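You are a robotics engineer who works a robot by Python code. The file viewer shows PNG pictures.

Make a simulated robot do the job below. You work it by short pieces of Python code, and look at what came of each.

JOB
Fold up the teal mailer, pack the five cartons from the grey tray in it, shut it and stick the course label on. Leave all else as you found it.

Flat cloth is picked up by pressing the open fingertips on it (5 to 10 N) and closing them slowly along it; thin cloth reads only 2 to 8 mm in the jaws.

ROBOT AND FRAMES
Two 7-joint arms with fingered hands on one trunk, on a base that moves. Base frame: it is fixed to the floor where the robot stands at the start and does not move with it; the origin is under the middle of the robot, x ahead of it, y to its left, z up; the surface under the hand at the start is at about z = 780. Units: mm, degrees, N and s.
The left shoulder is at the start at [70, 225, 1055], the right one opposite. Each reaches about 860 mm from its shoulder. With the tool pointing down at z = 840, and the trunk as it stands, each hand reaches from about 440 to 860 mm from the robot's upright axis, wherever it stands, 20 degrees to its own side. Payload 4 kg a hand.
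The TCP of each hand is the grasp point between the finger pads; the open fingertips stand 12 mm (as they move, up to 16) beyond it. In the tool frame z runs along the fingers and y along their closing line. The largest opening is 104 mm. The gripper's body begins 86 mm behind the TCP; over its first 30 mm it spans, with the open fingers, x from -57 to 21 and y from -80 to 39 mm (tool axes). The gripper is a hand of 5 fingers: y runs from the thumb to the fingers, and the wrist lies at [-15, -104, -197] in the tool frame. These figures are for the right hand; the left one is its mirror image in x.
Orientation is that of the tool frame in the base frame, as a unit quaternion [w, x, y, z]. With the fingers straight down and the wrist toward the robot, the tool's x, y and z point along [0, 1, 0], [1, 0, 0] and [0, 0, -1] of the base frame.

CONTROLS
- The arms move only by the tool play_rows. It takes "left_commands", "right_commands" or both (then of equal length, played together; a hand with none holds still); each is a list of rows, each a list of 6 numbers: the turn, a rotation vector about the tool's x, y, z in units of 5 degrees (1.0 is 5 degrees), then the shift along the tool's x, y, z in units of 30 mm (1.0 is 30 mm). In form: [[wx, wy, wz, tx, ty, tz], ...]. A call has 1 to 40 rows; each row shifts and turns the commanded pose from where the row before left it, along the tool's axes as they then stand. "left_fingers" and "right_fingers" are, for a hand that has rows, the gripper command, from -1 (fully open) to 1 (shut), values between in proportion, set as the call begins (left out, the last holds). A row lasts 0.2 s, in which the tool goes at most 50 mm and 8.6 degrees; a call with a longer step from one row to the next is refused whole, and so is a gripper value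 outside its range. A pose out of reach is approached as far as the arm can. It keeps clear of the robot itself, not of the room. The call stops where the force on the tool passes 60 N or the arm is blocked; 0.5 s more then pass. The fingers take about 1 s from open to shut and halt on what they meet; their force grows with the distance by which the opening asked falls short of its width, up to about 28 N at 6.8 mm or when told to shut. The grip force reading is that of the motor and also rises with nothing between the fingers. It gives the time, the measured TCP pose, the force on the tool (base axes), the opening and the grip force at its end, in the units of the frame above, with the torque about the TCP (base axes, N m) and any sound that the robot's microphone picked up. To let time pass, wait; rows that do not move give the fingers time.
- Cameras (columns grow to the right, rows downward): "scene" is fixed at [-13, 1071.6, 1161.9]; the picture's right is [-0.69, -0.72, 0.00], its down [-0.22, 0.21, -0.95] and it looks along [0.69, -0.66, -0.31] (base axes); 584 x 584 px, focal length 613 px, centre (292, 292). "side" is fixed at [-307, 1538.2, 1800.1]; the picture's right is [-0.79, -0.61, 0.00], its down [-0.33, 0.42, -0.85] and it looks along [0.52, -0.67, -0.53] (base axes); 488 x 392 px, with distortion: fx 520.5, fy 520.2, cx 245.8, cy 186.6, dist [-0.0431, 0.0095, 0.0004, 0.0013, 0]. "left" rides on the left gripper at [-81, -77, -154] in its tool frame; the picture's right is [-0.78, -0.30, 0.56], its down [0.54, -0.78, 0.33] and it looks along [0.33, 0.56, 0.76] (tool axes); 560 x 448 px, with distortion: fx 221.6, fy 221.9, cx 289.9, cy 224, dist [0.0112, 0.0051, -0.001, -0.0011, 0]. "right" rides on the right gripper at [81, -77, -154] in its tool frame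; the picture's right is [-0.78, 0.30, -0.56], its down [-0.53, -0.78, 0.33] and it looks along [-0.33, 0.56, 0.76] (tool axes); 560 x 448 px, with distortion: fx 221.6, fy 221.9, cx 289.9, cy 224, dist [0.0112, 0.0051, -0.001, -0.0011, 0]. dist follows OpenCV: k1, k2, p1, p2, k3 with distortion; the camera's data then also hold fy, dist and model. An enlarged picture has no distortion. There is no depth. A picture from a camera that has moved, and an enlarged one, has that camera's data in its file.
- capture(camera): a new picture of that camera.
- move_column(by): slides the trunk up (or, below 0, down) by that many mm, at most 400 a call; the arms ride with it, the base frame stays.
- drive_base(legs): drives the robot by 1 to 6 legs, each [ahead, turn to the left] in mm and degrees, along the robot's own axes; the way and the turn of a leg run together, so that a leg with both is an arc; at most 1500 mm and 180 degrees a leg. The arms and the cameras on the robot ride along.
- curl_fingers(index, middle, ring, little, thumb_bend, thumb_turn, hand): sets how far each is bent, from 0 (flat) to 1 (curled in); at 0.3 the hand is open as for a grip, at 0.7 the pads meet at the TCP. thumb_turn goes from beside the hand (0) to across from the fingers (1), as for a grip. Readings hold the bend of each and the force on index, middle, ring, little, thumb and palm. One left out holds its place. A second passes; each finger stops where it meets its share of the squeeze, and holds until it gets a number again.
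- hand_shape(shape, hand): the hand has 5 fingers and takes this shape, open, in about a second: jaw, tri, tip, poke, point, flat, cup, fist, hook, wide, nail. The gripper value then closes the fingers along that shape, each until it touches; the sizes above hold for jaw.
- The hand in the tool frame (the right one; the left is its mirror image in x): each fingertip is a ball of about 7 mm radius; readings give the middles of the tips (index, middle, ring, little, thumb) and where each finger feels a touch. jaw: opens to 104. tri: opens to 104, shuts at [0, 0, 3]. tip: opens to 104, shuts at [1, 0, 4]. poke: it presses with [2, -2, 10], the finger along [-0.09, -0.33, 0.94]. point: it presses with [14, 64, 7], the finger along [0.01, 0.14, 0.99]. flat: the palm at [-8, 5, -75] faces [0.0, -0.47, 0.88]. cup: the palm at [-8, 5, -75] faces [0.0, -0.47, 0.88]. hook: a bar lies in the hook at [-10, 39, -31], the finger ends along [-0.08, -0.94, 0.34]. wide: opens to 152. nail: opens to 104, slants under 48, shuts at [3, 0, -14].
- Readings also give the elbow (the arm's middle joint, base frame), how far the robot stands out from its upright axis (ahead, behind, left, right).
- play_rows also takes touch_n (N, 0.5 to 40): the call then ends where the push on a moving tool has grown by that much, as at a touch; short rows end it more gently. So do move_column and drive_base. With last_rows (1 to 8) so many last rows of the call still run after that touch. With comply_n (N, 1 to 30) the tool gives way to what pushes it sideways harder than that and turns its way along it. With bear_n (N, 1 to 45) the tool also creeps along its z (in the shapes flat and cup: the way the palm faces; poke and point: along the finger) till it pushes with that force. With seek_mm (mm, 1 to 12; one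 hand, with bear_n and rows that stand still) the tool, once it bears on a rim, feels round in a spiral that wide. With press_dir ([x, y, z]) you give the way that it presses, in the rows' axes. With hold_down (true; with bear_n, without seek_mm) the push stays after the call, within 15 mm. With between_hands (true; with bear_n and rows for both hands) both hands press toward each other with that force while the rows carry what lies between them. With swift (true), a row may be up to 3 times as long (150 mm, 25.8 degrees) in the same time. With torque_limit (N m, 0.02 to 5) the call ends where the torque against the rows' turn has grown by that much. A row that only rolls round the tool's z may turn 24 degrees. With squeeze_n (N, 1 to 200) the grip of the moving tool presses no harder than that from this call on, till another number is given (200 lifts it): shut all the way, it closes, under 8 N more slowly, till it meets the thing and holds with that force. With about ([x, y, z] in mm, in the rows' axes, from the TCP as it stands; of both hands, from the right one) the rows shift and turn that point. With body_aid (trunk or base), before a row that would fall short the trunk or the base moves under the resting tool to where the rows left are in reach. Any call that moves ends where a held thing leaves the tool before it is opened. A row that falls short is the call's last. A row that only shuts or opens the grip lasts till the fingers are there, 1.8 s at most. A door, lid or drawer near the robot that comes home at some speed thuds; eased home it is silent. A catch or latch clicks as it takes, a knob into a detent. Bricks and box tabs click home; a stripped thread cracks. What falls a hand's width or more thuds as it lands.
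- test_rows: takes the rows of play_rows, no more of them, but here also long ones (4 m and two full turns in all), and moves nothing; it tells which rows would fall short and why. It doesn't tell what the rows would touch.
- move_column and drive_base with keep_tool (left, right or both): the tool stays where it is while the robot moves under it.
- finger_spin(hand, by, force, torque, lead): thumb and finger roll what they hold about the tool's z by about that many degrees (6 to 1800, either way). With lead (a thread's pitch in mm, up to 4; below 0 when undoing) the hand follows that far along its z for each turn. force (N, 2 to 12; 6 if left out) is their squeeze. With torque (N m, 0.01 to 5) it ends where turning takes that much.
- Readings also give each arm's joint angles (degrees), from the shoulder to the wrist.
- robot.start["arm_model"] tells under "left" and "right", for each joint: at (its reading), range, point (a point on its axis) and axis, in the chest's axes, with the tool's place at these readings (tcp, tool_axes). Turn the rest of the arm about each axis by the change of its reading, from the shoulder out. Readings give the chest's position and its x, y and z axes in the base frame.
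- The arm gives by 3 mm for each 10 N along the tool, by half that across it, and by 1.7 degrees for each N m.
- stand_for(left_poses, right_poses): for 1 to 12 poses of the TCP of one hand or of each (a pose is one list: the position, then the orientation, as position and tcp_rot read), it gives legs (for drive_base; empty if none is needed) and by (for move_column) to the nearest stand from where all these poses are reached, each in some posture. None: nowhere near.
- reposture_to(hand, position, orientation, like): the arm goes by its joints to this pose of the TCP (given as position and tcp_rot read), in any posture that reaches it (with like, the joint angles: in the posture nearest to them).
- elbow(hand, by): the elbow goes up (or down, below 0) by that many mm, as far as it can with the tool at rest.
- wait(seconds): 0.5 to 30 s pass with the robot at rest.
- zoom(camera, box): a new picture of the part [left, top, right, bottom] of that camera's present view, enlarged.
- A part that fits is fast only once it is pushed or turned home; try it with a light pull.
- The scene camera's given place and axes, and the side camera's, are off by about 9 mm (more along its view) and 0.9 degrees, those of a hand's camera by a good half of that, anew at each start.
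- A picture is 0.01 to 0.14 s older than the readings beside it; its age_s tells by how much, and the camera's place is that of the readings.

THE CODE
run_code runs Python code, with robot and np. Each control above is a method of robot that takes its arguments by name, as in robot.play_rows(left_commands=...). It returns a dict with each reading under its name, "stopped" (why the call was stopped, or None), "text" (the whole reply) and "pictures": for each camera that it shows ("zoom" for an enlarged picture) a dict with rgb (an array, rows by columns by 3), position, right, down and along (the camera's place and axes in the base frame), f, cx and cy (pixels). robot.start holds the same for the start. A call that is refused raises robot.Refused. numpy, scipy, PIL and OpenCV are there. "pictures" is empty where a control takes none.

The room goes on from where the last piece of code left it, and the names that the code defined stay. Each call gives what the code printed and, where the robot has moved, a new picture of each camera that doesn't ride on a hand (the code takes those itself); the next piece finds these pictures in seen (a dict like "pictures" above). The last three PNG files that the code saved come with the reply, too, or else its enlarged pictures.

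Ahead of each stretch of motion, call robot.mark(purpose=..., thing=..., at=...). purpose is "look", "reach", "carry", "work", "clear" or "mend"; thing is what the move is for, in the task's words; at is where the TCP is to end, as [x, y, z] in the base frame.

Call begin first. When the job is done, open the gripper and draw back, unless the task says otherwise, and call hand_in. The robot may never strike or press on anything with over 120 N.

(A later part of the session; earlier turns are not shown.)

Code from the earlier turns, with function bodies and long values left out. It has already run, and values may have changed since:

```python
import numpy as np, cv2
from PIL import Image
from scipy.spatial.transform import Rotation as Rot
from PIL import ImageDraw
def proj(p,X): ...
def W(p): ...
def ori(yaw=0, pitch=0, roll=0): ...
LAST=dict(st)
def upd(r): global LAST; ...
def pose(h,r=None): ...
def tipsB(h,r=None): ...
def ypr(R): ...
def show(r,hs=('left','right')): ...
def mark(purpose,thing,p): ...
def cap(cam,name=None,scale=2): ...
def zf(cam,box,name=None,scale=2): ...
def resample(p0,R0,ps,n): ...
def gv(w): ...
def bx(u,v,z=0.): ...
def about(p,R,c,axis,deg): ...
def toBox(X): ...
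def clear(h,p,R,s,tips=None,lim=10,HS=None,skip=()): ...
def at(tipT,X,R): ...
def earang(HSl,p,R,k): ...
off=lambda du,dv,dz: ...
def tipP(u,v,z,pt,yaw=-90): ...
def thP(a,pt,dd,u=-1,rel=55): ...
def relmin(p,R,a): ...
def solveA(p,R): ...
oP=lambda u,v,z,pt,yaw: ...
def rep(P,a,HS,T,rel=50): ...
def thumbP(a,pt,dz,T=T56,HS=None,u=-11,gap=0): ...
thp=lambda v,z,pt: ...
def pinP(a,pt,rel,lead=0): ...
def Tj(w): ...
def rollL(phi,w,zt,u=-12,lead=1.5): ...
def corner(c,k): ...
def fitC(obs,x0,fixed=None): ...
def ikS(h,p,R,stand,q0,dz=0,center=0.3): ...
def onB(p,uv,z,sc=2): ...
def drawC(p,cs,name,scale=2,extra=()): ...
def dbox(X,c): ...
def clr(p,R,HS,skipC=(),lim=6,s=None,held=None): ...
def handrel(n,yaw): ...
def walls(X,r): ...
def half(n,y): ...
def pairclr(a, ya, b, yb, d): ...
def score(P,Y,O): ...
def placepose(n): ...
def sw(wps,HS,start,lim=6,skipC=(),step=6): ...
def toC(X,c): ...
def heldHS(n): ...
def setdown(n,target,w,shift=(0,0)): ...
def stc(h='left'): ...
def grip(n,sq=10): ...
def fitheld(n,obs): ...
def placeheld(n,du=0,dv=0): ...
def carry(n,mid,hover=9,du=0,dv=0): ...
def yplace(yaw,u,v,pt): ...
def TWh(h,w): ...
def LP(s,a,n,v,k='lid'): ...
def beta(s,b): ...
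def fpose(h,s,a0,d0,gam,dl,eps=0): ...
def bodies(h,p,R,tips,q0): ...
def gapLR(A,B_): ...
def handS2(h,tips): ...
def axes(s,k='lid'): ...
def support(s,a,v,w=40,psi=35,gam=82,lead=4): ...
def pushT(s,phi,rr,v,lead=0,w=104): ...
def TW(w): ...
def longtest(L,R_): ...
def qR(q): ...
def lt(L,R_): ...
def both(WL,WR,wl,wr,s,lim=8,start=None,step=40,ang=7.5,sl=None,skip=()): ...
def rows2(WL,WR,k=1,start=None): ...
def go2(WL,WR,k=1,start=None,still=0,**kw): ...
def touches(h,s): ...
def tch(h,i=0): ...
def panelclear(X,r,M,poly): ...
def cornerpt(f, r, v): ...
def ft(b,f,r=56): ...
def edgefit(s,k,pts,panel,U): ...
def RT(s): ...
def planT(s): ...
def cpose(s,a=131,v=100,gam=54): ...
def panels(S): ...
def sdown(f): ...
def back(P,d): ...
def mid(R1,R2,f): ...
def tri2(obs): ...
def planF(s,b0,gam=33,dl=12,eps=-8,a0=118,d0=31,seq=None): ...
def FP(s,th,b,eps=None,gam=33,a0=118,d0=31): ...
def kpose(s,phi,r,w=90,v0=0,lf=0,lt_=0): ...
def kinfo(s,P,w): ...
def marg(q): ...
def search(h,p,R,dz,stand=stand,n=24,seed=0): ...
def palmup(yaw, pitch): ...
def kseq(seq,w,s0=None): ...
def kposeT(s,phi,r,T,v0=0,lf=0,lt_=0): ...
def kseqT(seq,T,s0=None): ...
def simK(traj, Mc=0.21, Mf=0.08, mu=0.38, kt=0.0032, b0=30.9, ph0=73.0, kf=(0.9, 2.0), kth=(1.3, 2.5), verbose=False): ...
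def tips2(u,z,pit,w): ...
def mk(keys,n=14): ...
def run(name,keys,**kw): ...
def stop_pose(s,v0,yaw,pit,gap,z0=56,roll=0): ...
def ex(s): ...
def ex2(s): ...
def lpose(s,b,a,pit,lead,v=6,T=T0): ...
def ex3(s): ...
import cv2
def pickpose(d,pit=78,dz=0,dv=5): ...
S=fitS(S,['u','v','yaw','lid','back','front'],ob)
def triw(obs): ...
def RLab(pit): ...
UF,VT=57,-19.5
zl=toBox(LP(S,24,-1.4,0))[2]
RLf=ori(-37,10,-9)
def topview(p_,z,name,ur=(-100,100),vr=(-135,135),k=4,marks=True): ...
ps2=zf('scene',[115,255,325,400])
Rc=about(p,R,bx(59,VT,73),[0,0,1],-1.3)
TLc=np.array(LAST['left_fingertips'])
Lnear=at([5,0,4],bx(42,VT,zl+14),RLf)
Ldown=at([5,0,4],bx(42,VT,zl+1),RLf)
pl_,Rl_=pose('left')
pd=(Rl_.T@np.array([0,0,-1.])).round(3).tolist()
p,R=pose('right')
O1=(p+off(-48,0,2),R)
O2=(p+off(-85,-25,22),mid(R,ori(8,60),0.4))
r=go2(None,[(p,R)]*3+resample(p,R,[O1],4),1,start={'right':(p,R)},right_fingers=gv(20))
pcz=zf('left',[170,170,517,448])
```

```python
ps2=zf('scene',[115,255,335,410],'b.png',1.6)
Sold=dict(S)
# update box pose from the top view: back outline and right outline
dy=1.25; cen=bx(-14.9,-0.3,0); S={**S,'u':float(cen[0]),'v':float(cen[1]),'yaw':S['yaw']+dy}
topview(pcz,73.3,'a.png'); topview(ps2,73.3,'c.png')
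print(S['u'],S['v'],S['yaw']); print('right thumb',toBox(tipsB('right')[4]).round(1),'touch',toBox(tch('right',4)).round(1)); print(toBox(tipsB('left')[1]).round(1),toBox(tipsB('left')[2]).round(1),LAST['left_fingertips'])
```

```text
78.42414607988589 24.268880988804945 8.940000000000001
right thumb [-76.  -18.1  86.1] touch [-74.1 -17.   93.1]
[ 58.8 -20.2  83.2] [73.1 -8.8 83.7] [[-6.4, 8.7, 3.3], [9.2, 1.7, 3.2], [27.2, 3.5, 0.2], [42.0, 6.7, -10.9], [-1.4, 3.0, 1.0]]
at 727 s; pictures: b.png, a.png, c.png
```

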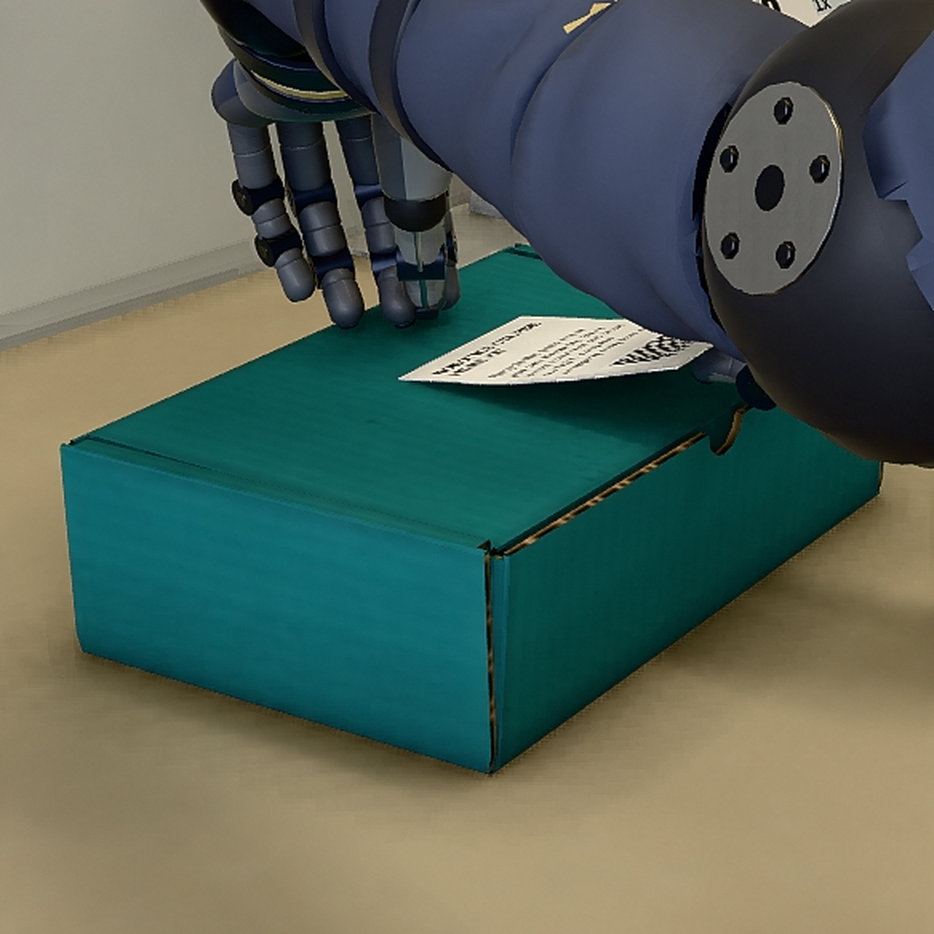

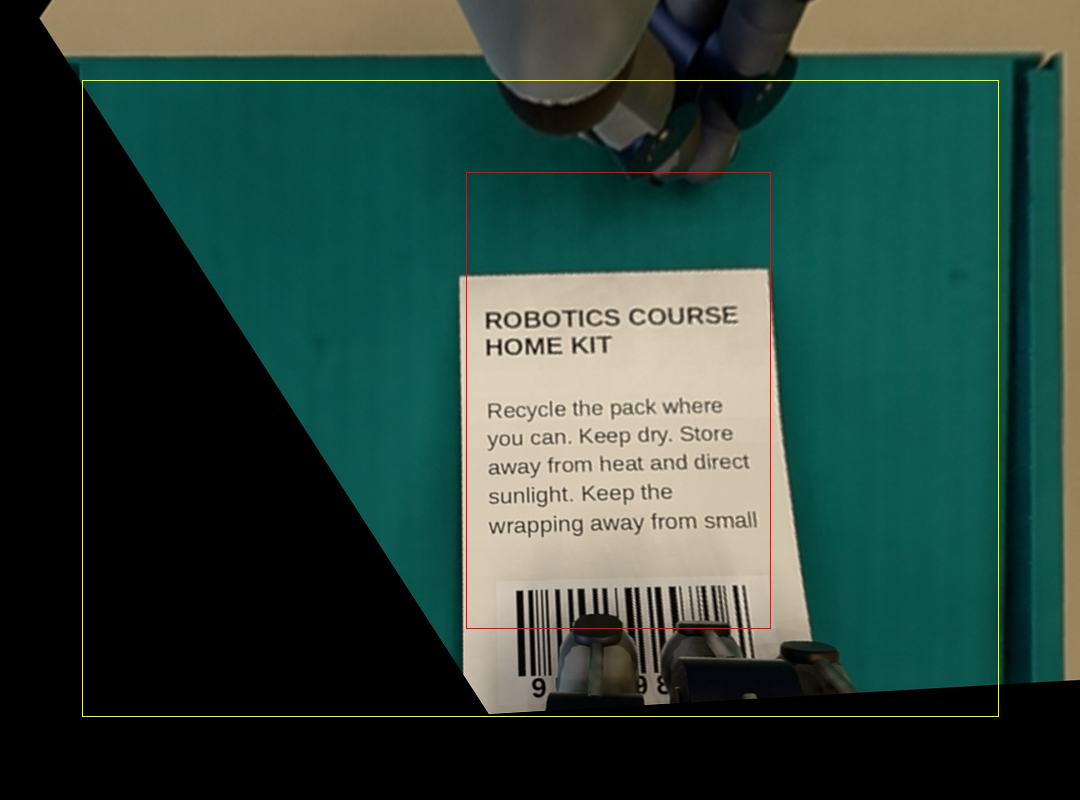

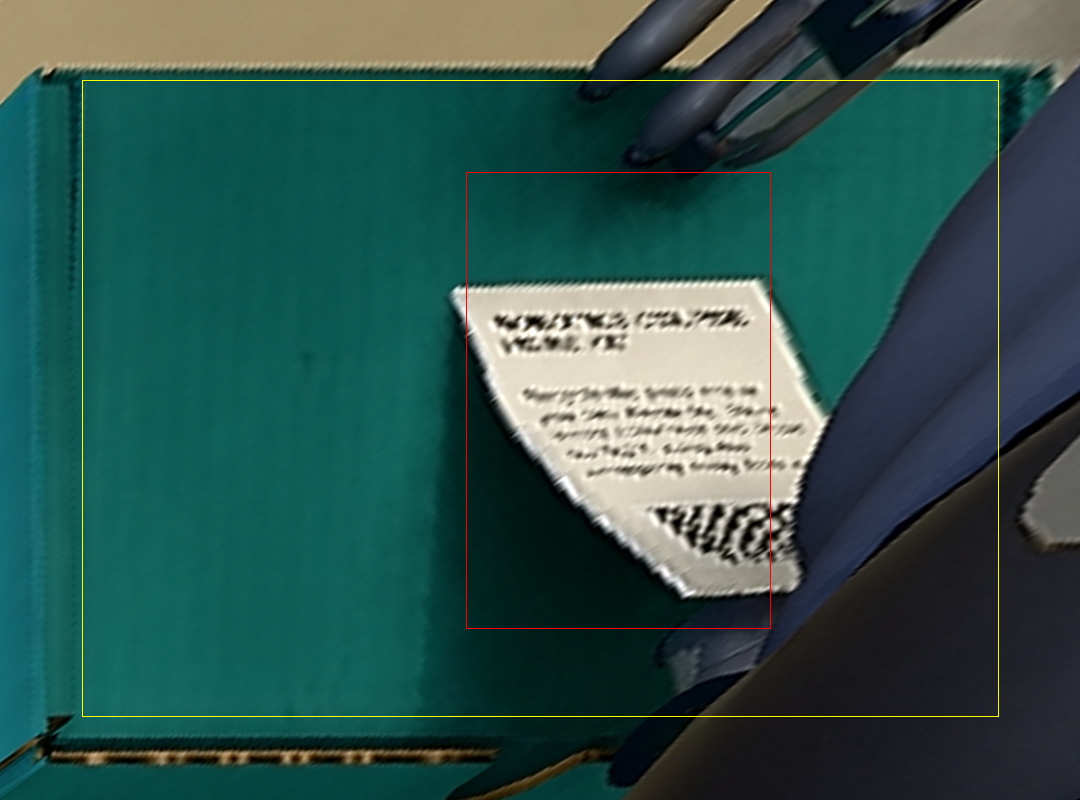

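```python
p,R=pose('right'); T4=np.array(LAST['right_fingertips'][4]); Xt=p+R@T4
def thumb_at(d,dp,dyaw=0):
    Q=Rot.from_euler('z',dyaw,degrees=True).as_matrix()@Rot.from_rotvec(off(0,1,0)*np.radians(dp)).as_matrix()@R
    return at(T4,Xt+off(*d),Q)
M1=thumb_at((2,0,8),4); M2=thumb_at((15,-0.8,8.5),7,-0.6); M3=thumb_at((29.3,-1.5,8),8,-1.2)
print(ypr(R),ypr(M3[1]),(M3[1][:,2]).round(2),R[:,2].round(2))
pl_,Rl_=pose('left'); LAb=at([9.2,1.7,3.2],bx(31,-25,112),RLf)
print('ring',toBox(LAb[0]+LAb[1]@np.array(LAST['left_fingertips'][2])).round(1))
WL=[(pl_+[0,0,14],Rl_),(pl_+off(-3,0,26),Rl_)]+resample(pl_+off(-3,0,26),Rl_,[LAb],4)
WR=[(p,R),M1]+resample(*M1,[M2,M3],4)
bl=bodies('left',*at([9.2,1.7,3.2],bx(31,-25,82),RLf),TWh('left',2),np.array(LAST['left_joint angles'])); br=bodies('right',*M3,np.array(LAST['right_fingertips']),np.array(LAST['right_joint angles'])); print(gapLR(bl,br))
mark('mend','course label',M3[0])
r=go2(WL,WR,1,start={'left':(pl_,Rl_),'right':(p,R)},still=1)
pcz=zf('left',[170,170,517,448]); topview(pcz,73.3,'a.png'); pb2=zf('scene',[170,250,310,360],'b.png',1.5); pz=zf('right',[150,212,380,396],'c.png',1.5)
```

```text
[ 26.7  70.8 -17.4] [ 20.5  63.1 -12. ] [ 0.9  0.1 -0.4] [ 0.9  0.1 -0.3]
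ring [ 45.3 -13.6 112.5]
(19, 't1', 'iT')
t 729.2 stopped: None | stand [-578.2    9.4    0.6] cz 1204.3
  left p [108.5   0.2 111.5] ypr [-36.9   9.8  -9. ] F [ 0.7 -0.6  0.8] w 0.3 ff [0.1, 0.1, 0.1, 0.0, 0.1, 0.0] q [  48.    1.  -27.   62. -140.   62.  166.] el [-254.  231.  222.]
  right p [ 40.2   2.  114.8] ypr [ 20.2  63.  -11.7] F [ 0.4  0.2 -0.4] w 19.9 ff [0.0, 0.1, 0.0, 0.0, 0.6, 0.0] q [ 19.  13. -50.  88.  97.  38. -84.] el [-387. -276.  122.]
  > right_touch: [-, -, -, -, [-0.9, -12.1, 3.2]]
  > left joints allow a turn about the tool's z of: [40.0, -10.0]
  > right joints allow a turn about the tool's z of: [50.0, -110.0]
at 729 s; pictures: scene, side, a.png, b.png, c.png
```

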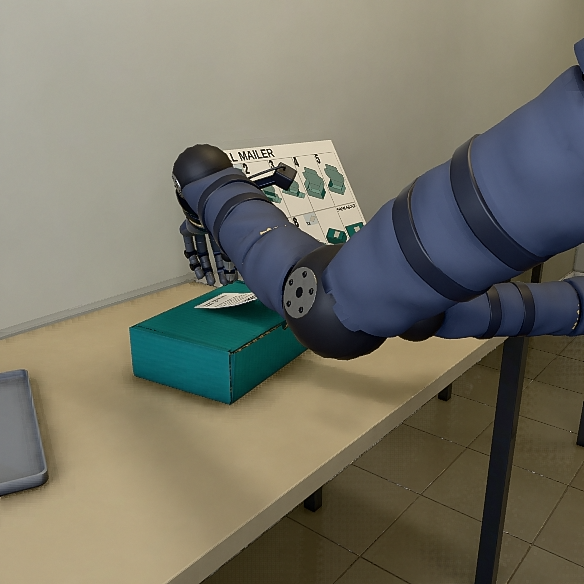

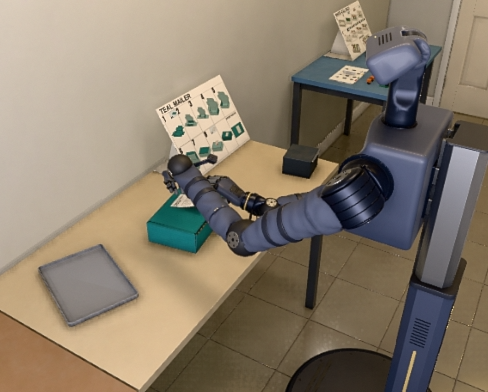

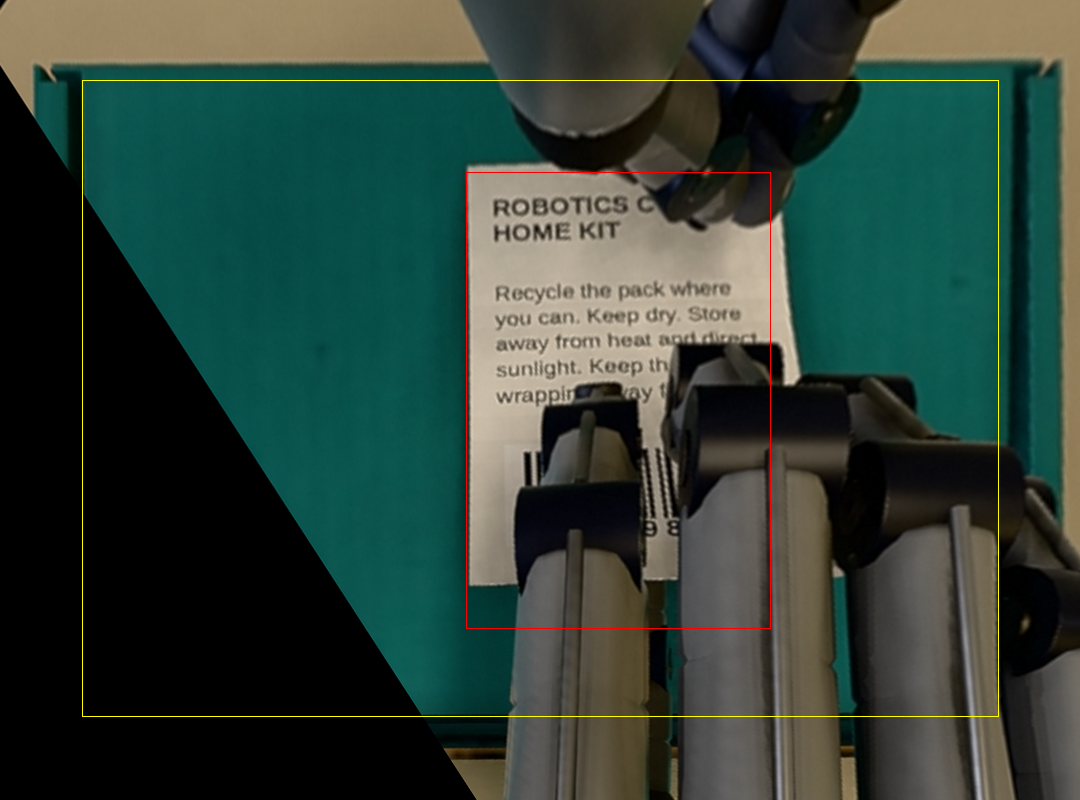

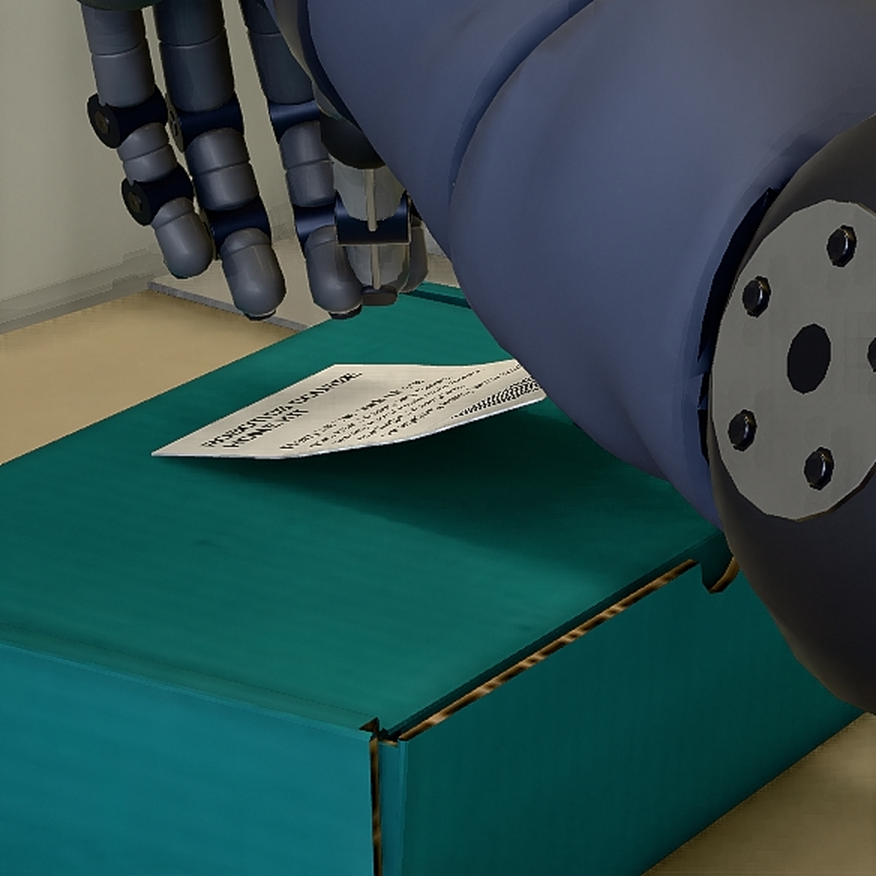

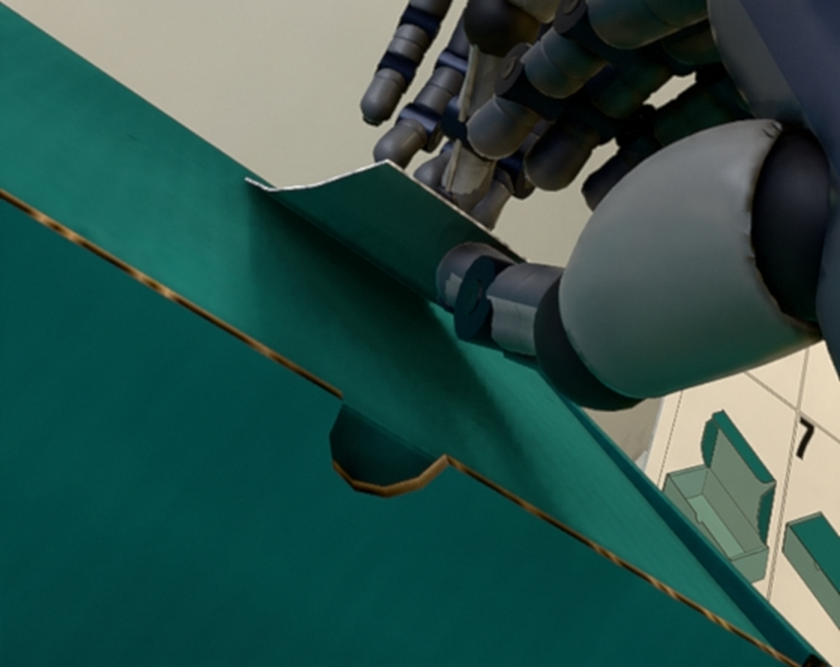

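```python
pl_,Rl_=pose('left'); Tm=[9.2,1.7,3.2]
Lnear=at(Tm,bx(31,-26,90),RLf); Ldown=at(Tm,bx(31,-26,77),RLf); pd=(RLf.T@np.array([0,0,-1.])).round(3).tolist()
mark('work','course label',Ldown[0])
r=go2([Lnear],None,2,start={'left':(pl_,Rl_)})
r=go2([Ldown],None,3,start={'left':pose('left')},touch_n=7)
r=upd(robot.play_rows(left_commands=[[0]*6]*5,bear_n=12,press_dir=pd,hold_down=True)); show(r,['left'])
print([toBox(x).round(1).tolist() for x in tipsB('left')])
pcz=zf('left',[170,170,517,448]); topview(pcz,73.3,'a.png'); pb2=zf('scene',[170,250,310,360],'b.png',1.5); pz=zf('right',[150,212,380,396],'c.png',1.5)
```

```text
t 730.1 stopped: None | stand [-578.2    9.4    0.6] cz 1204.3
  left p [105.4  -1.6  94.5] ypr [-36.9   9.8  -9. ] F [-0.7 -0.1 -0.1] w 0.3 ff [0.1, 0.1, 0.0, 0.1, 0.0, 0.1] q [  47.    1.  -27.   61. -140.   60.  166.] el [-258.  231.  212.]
  > right_touch: [-, -, -, -, [0.3, -11.7, 3.1]]
  > left joints allow a turn about the tool's z of: [40.0, -10.0]
t 731.7 stopped: stopped in row 3 (left hand): the force on the tool changed by as much as was asked; the commanded pose now lies on the row's line, as far along as the tool got | stand [-578.2    9.4    0.6] cz 1204.2
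  left p [105.1  -2.1  87.1] ypr [-37.4   9.9  -9. ] F [0.1 0.7 1.3] w 0.3 ff [0.0, 0.0, 0.6, 0.1, 0.1, 0.0] q [  47.    1.  -27.   60. -139.   59.  164.] el [-262.  229.  212.]
  > left_touch: [-, -, [32.1, 1.5, 7.9], -, -]
  > right_touch: [-, -, -, -, [-1.6, -11.0, 3.5]]
  > left joints allow a turn about the tool's z of: [40.0, -10.0]
  > stopped in row 3 (left hand): the force on the tool changed by as much as was asked; the commanded pose now lies on the row's line, as far along as the tool got
t 733.2 stopped: None | stand [-578.2    9.4    0.6] cz 1204.6
  left p [105.4  -2.5  86.6] ypr [-37.4  10.4  -8.8] F [-3.3  1.3 11.5] w 0.3 ff [0.0, 0.1, 2.7, 0.1, 0.0, 0.0] q [  47.    0.  -27.   59. -139.   58.  164.] el [-262.  226.  210.]
  > left_mean force: [-1.41, 1.0, 8.85]
  > left_touch: [-, -, [30.6, 1.4, 8.4], -, -]
  > right_mean force: [0.58, -0.48, -0.09]
  > right_touch: [-, -, -, -, [0.3, -12.5, 2.8]]
  > left joints allow a turn about the tool's z of: [40.0, -10.0]
[[23.7, -41.9, 85.9], [28.9, -25.7, 82.6], [44.1, -14.8, 83.1], [57.7, -5.1, 92.1], [23.5, -33.9, 86.4]]
at 733 s; pictures: scene, side, a.png, b.png, c.png
```

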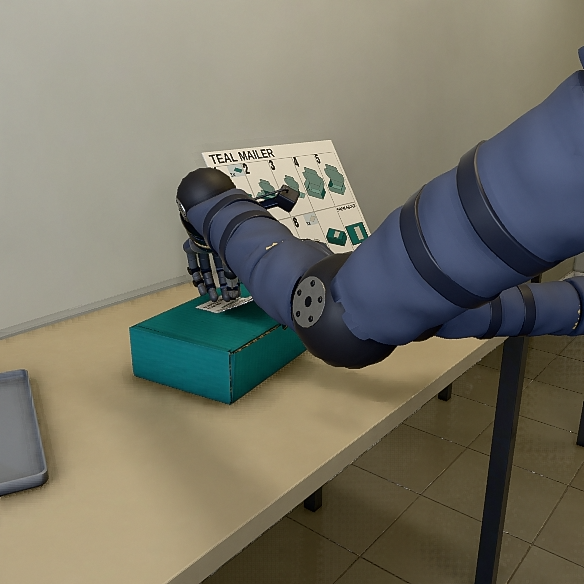

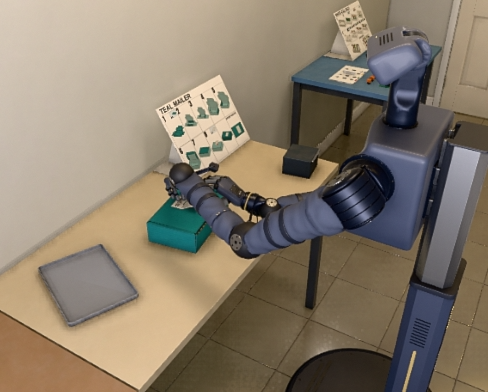

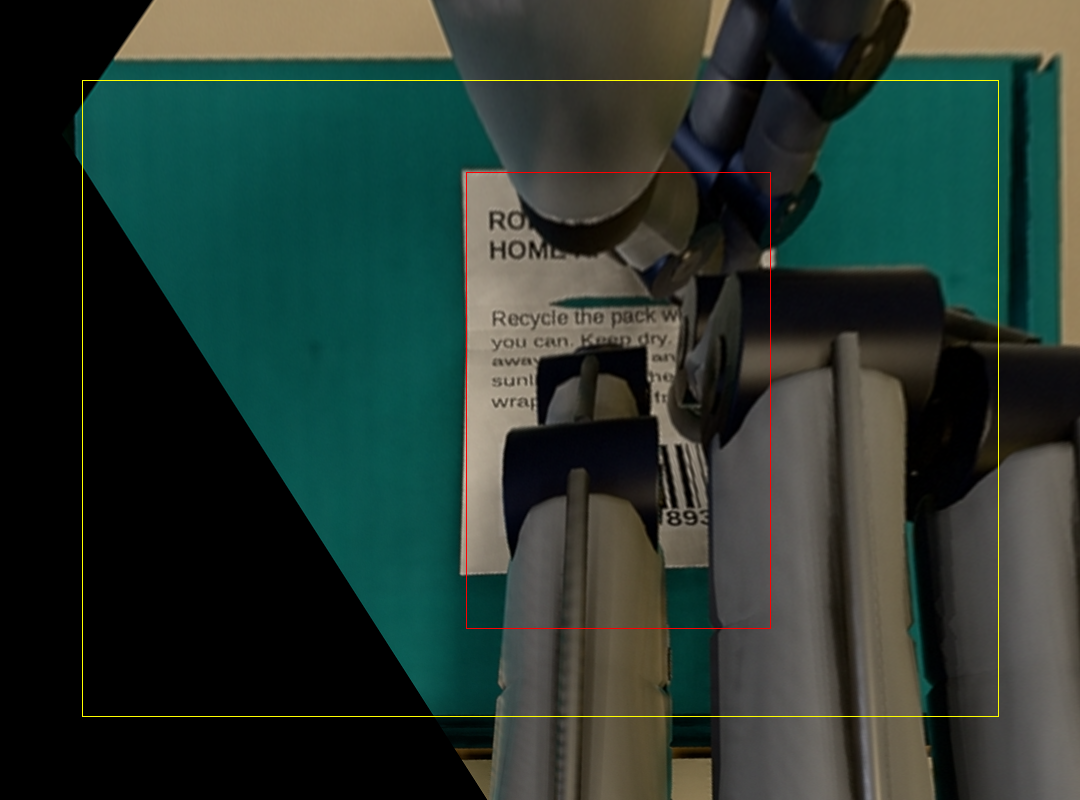

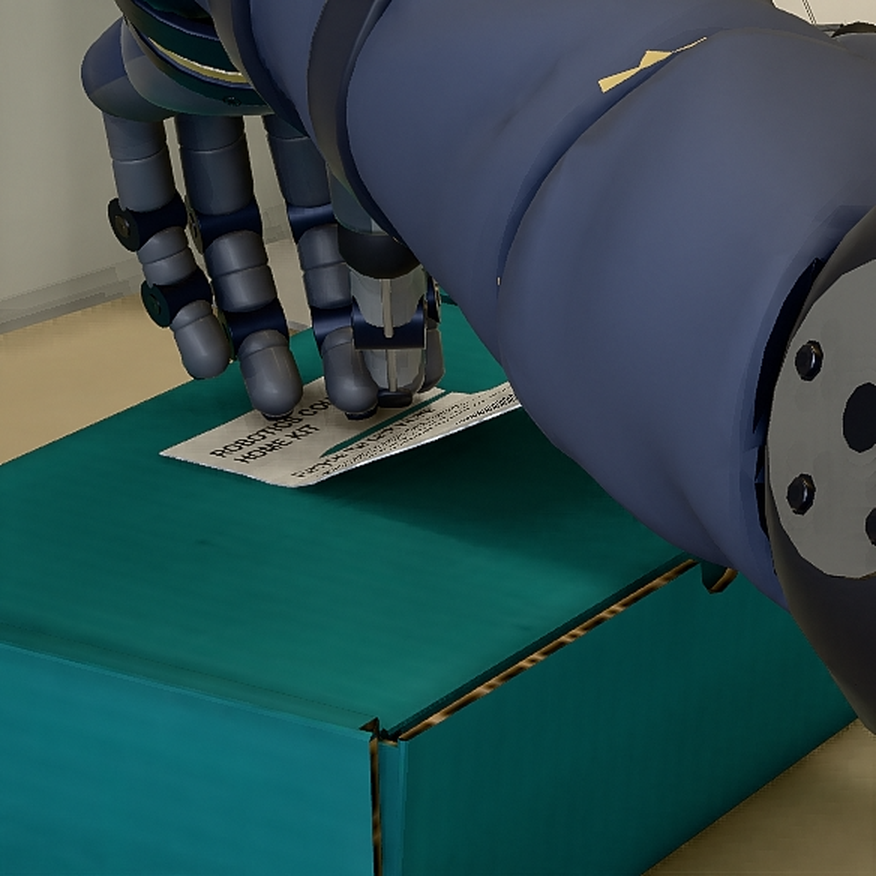

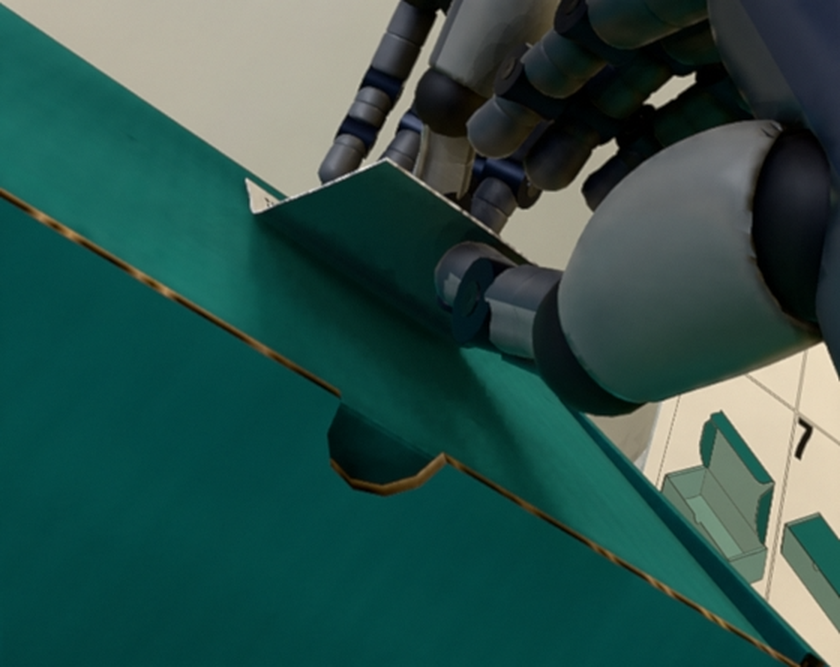

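```python
p,R=pose('right'); O1=(p+off(-26,0,0),R)
mark('clear','course label',O1[0])
r=go2(None,[O1],4,start={'right':(p,R)},touch_n=6); show(r,['left'])
pcz=zf('left',[170,170,517,448]); topview(pcz,73.3,'a.png'); pb2=zf('scene',[170,250,310,360],'b.png',1.5); pz=zf('right',[150,212,380,396],'c.png',1.5)
```

```text
t 734.3 stopped: stopped in row 3 (right hand): the force on the tool changed by as much as was asked; the commanded pose now lies on the row's line, as far along as the tool got | stand [-578.2    9.4    0.6] cz 1204.6
  right p [ 36.9   0.4 114.7] ypr [ 20.2  63.3 -11.8] F [0.8 0.7 0.6] w 20.8 ff [0.0, 0.0, 0.0, 0.0, 0.9, 0.0] q [ 19.  13. -50.  89.  97.  39. -84.] el [-392. -278.  122.]
  > left_touch: [-, [6.2, 0.4, 6.4], -, -, -]
  > right_touch: [-, -, -, -, [-0.1, -10.4, 4.5]]
  > right joints allow a turn about the tool's z of: [50.0, -110.0]
  > stopped in row 3 (right hand): the force on the tool changed by as much as was asked; the commanded pose now lies on the row's line, as far along as the tool got
t 734.3 stopped: stopped in row 3 (right hand): the force on the tool changed by as much as was asked; the commanded pose now lies on the row's line, as far along as the tool got | stand [-578.2    9.4    0.6] cz 1204.6
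  left p [106.9  -1.9  86.2] ypr [-37.4  10.5  -8.7] F [ 0.2  0.8 10.4] w 0.3 ff [0.0, 27.7, 0.2, 0.0, 0.0, 0.0] q [  47.    0.  -27.   59. -139.   58.  164.] el [-262.  226.  210.]
  > left_touch: [-, [6.2, 0.4, 6.4], -, -, -]
  > right_touch: [-, -, -, -, [-0.1, -10.4, 4.5]]
  > right joints allow a turn about the tool's z of: [50.0, -110.0]
  > stopped in row 3 (right hand): the force on the tool changed by as much as was asked; the commanded pose now lies on the row's line, as far along as the tool got
at 735 s; pictures: scene, side, a.png, b.png, c.png
```

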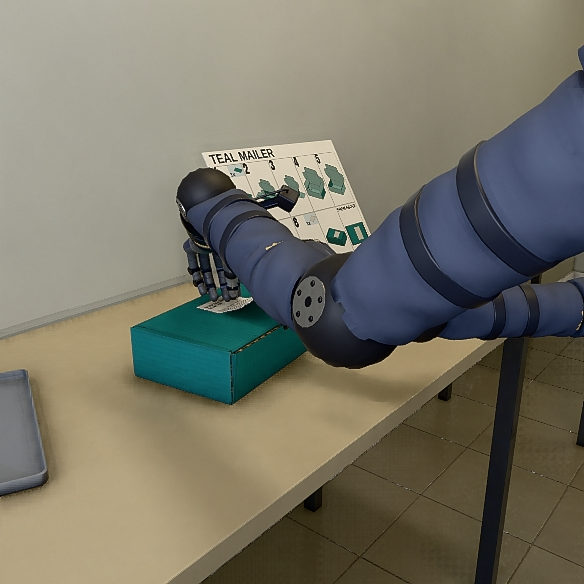

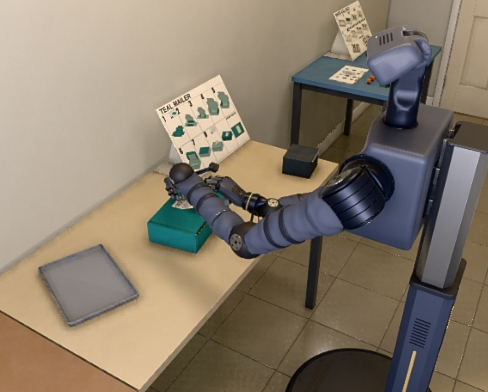

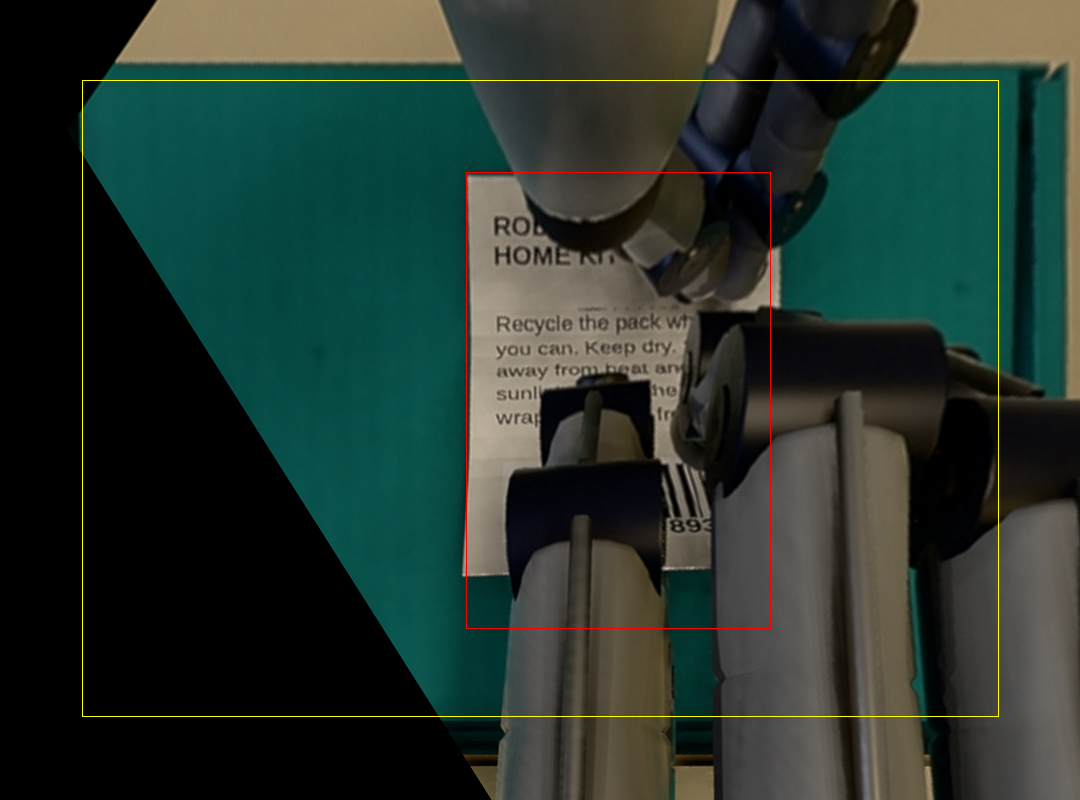

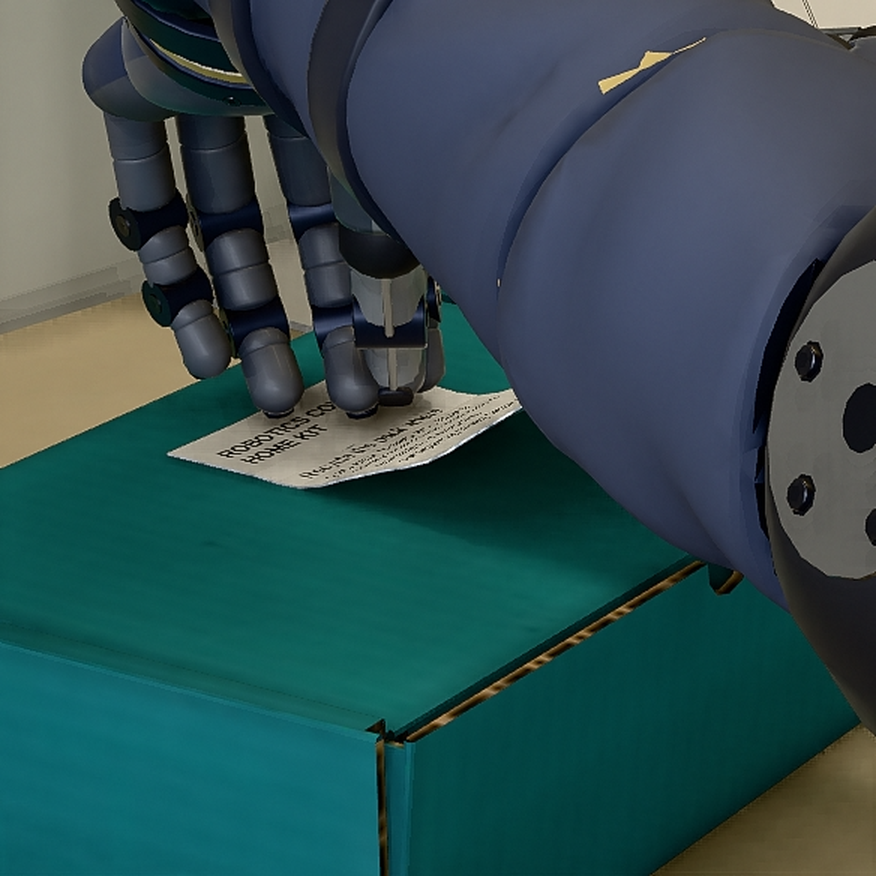

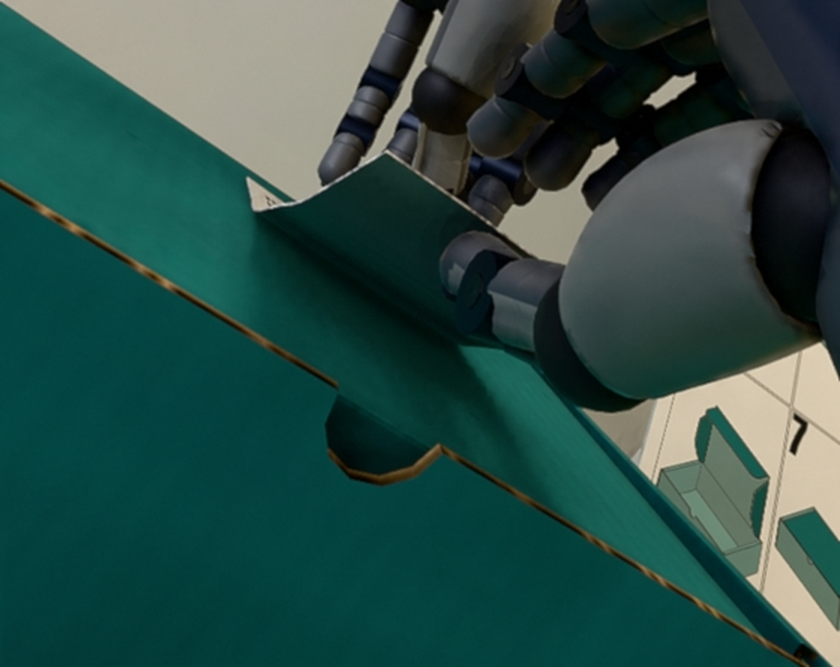

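```python
pz2=zf('right',[240,245,320,309],'c.png',1.8); pc=cap('left','a.png',1.8)
def fromtop(px,py,z=73.3): return bx(100-py/4,135-px/4,z)
rayL=lambda px,py:(pcz,proj(pcz,W(fromtop(px,py))),1)
NLc=triw([(pz,np.array([388,152])/1.5,1),rayL(463,575)]); print('NL',toBox(NLc[0]).round(1),NLc[1])
H1=triw([(pz,np.array([254,211])/1.5,1),(pb2,np.array([305,489])/1.5,1)]); print('hinge1',toBox(H1[0]).round(1),H1[1])
H2=triw([(pz,np.array([297,202])/1.5,1),(pb2,np.array([428,464])/1.5,1)]); print('hinge2',toBox(H2[0]).round(1),H2[1])
FLc=triw([(pz,np.array([247,178])/1.5,1),(pb2,np.array([167,455])/1.5,1)]); print('FL',toBox(FLc[0]).round(1),FLc[1])
print('thumb centre',toBox(tipsB('right')[4]).round(1),'touch',toBox(tch('right',4)).round(1),LAST['right_bend'],LAST['right_fingertips'])
print('left',[toBox(x).round(1).tolist() for x in tipsB('left')])
```

```text
NL [-52.   15.8 106.7] [np.float64(0.1), np.float64(0.1)]
hinge1 [12.  18.4 72.7] [np.float64(0.1), np.float64(0.1)]
hinge2 [-22.8  18.   85.1] [np.float64(0.3), np.float64(0.3)]
FL [51.8 19.1 74. ] [np.float64(0.0), np.float64(0.0)]
thumb centre [-49.9 -18.   98.3] touch [-45.3 -18.3 103.4] [0.62, 0.62, 0.63, 0.62, 0.62, 1.0] [[6.1, 16.1, 4.6], [-11.1, 17.0, 4.3], [-27.8, 17.1, 0.0], [-43.4, 20.4, -12.1], [0.7, -17.0, 2.6]]
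left [[25.4, -41.5, 85.5], [32.1, -26.1, 82.2], [45.8, -14.5, 82.7], [59.3, -4.7, 91.8], [25.1, -33.6, 86.0]]
at 735 s; pictures: c.png, a.png
```

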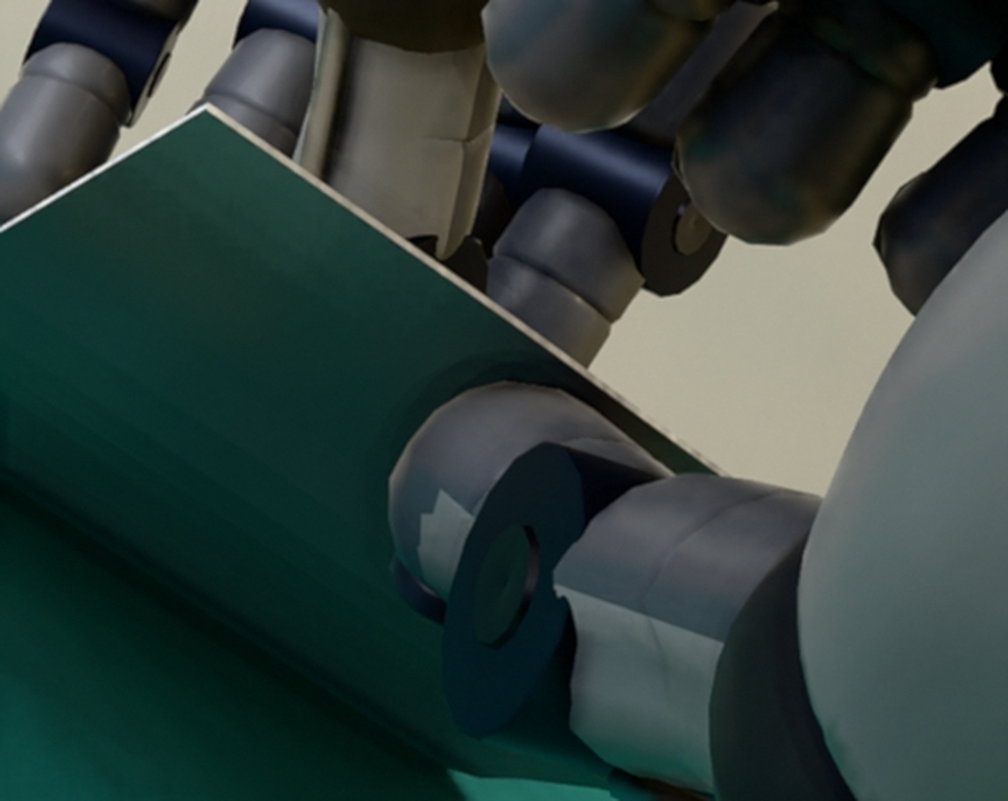

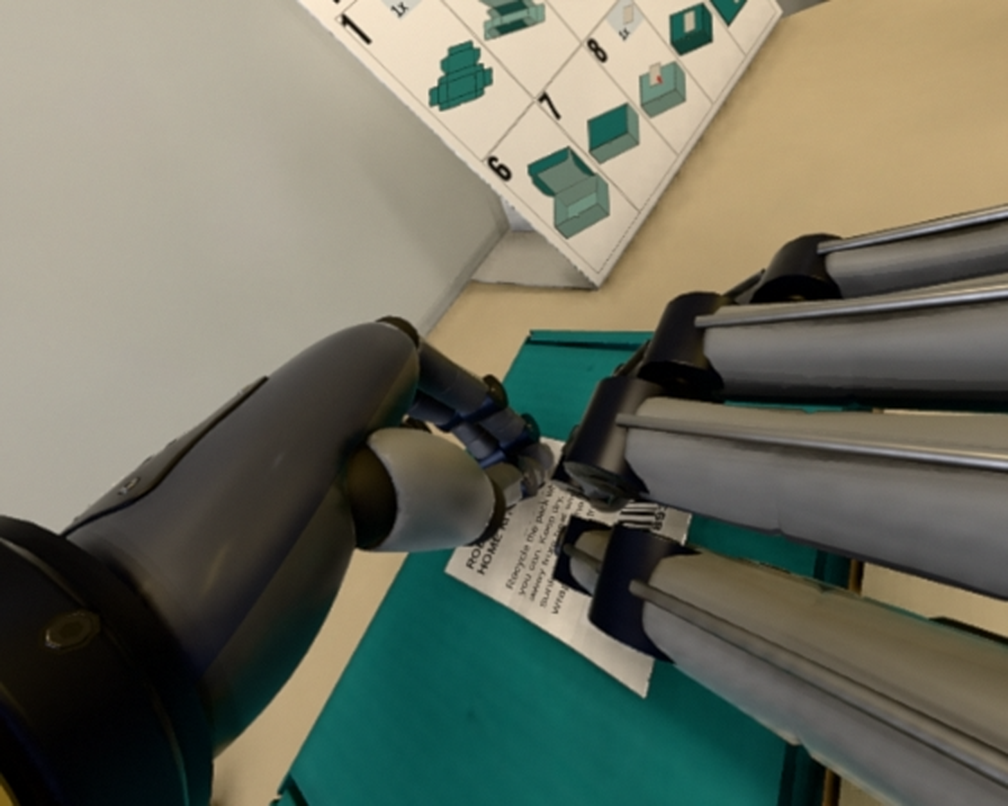

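```python
p,R=pose('right'); T4=np.array(LAST['right_fingertips'][4]); Xt=p+R@T4; x0=toBox(Xt)
def th_pose(u,z,dp): return at(T4,bx(u,x0[1],z),Rot.from_rotvec(off(0,1,0)*np.radians(dp)).as_matrix()@R)
WRr=[th_pose(-53,93,4),th_pose(-56.5,88.5,8),th_pose(-62,88,11),th_pose(-68,88,14),th_pose(-75,88,16)]
bl=bodies('left',*pose('left'),np.array(LAST['left_fingertips']),np.array(LAST['left_joint angles']))
for P in [(p,R)]+WRr:
    br=bodies('right',*P,np.array(LAST['right_fingertips']),np.array(LAST['right_joint angles'])); print(gapLR(bl,br),clear('right',*P,S,HS=handS2('right',np.array(LAST['right_fingertips'])),lim=12))
```

```text
(25, 't1', 'iT') {}
(29, 't1', 'm2') {}
(30, 't1', 'm2') {'tT>lid': 10.1}
(33, 't1', 'm2') {'tT>lid': 9.7}
(37, 't1', 'm2') {'tT>lid': 9.9}
(41, 'cam', 'palm') {'tT>front': 10.1, 'tT>lid': 10.1, 'tT>tuck': 11.9}
at 735 s; pictures: none, as the robot has not moved
```

```python
pd=(pose('left')[1].T@np.array([0,0,-1.])).round(3).tolist()
mark('work','course label',pose('left')[0])
r=upd(robot.play_rows(left_commands=[[0]*6]*4,bear_n=18,press_dir=pd,hold_down=True)); show(r,['left'])
mark('clear','course label',WRr[-1][0])
r=go2(None,WRr,2,start={'right':pose('right')},touch_n=12); show(r,['left'])
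pcz=zf('left',[170,170,517,448]); topview(pcz,73.3,'a.png'); pb2=zf('scene',[170,250,310,360],'b.png',1.5); pz=zf('right',[150,212,380,396],'c.png',1.5)
```

```text
t 735.7 stopped: None | stand [-578.2    9.4    0.6] cz 1204.1
  left p [106.8  -1.9  85.9] ypr [-37.4  11.   -8.4] F [-1.   0.5 17. ] w 0.3 ff [0.0, 37.1, 0.9, 0.1, 0.0, 0.0] q [  46.    0.  -27.   59. -139.   58.  163.] el [-261.  228.  209.]
  > left_mean force: [-1.39, 0.43, 15.36]
  > left_touch: [-, [8.1, 0.6, 6.8], [31.2, 1.2, 6.8], -, -]
  > right_mean force: [-0.06, -0.03, -0.1]
  > right_touch: [-, -, -, -, [-0.4, -12.6, 3.5]]
  > left joints allow a turn about the tool's z of: [40.0, -10.0]
t 738.9 stopped: None | stand [-578.2    9.4    0.6] cz 1204.1
  right p [ 17.5  -4.4 102.8] ypr [16.7 47.6 -7.5] F [ 0.3 -0.6  0.1] w 18.0 ff [0.0, 0.0, 0.0, 0.0, 0.0, 0.1] q [  19.   16.  -49.   99.  133.   43. -115.] el [-387. -293.  126.]
  > left_touch: [-, [8.1, 1.7, 6.8], [31.6, 1.1, 6.3], -, -]
  > right joints allow a turn about the tool's z of: [40.0, -110.0]
t 738.9 stopped: None | stand [-578.2    9.4    0.6] cz 1204.1
  left p [106.9  -2.   85.9] ypr [-37.4  10.8  -8.5] F [-1.7  0.8 17.1] w 0.3 ff [0.1, 37.1, 0.9, 0.1, 0.1, 0.1] q [  46.    0.  -27.   59. -139.   58.  163.] el [-261.  228.  209.]
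  > left_touch: [-, [8.1, 1.7, 6.8], [31.6, 1.1, 6.3], -, -]
  > right joints allow a turn about the tool's z of: [40.0, -110.0]
at 739 s; pictures: scene, side, a.png, b.png, c.png
```

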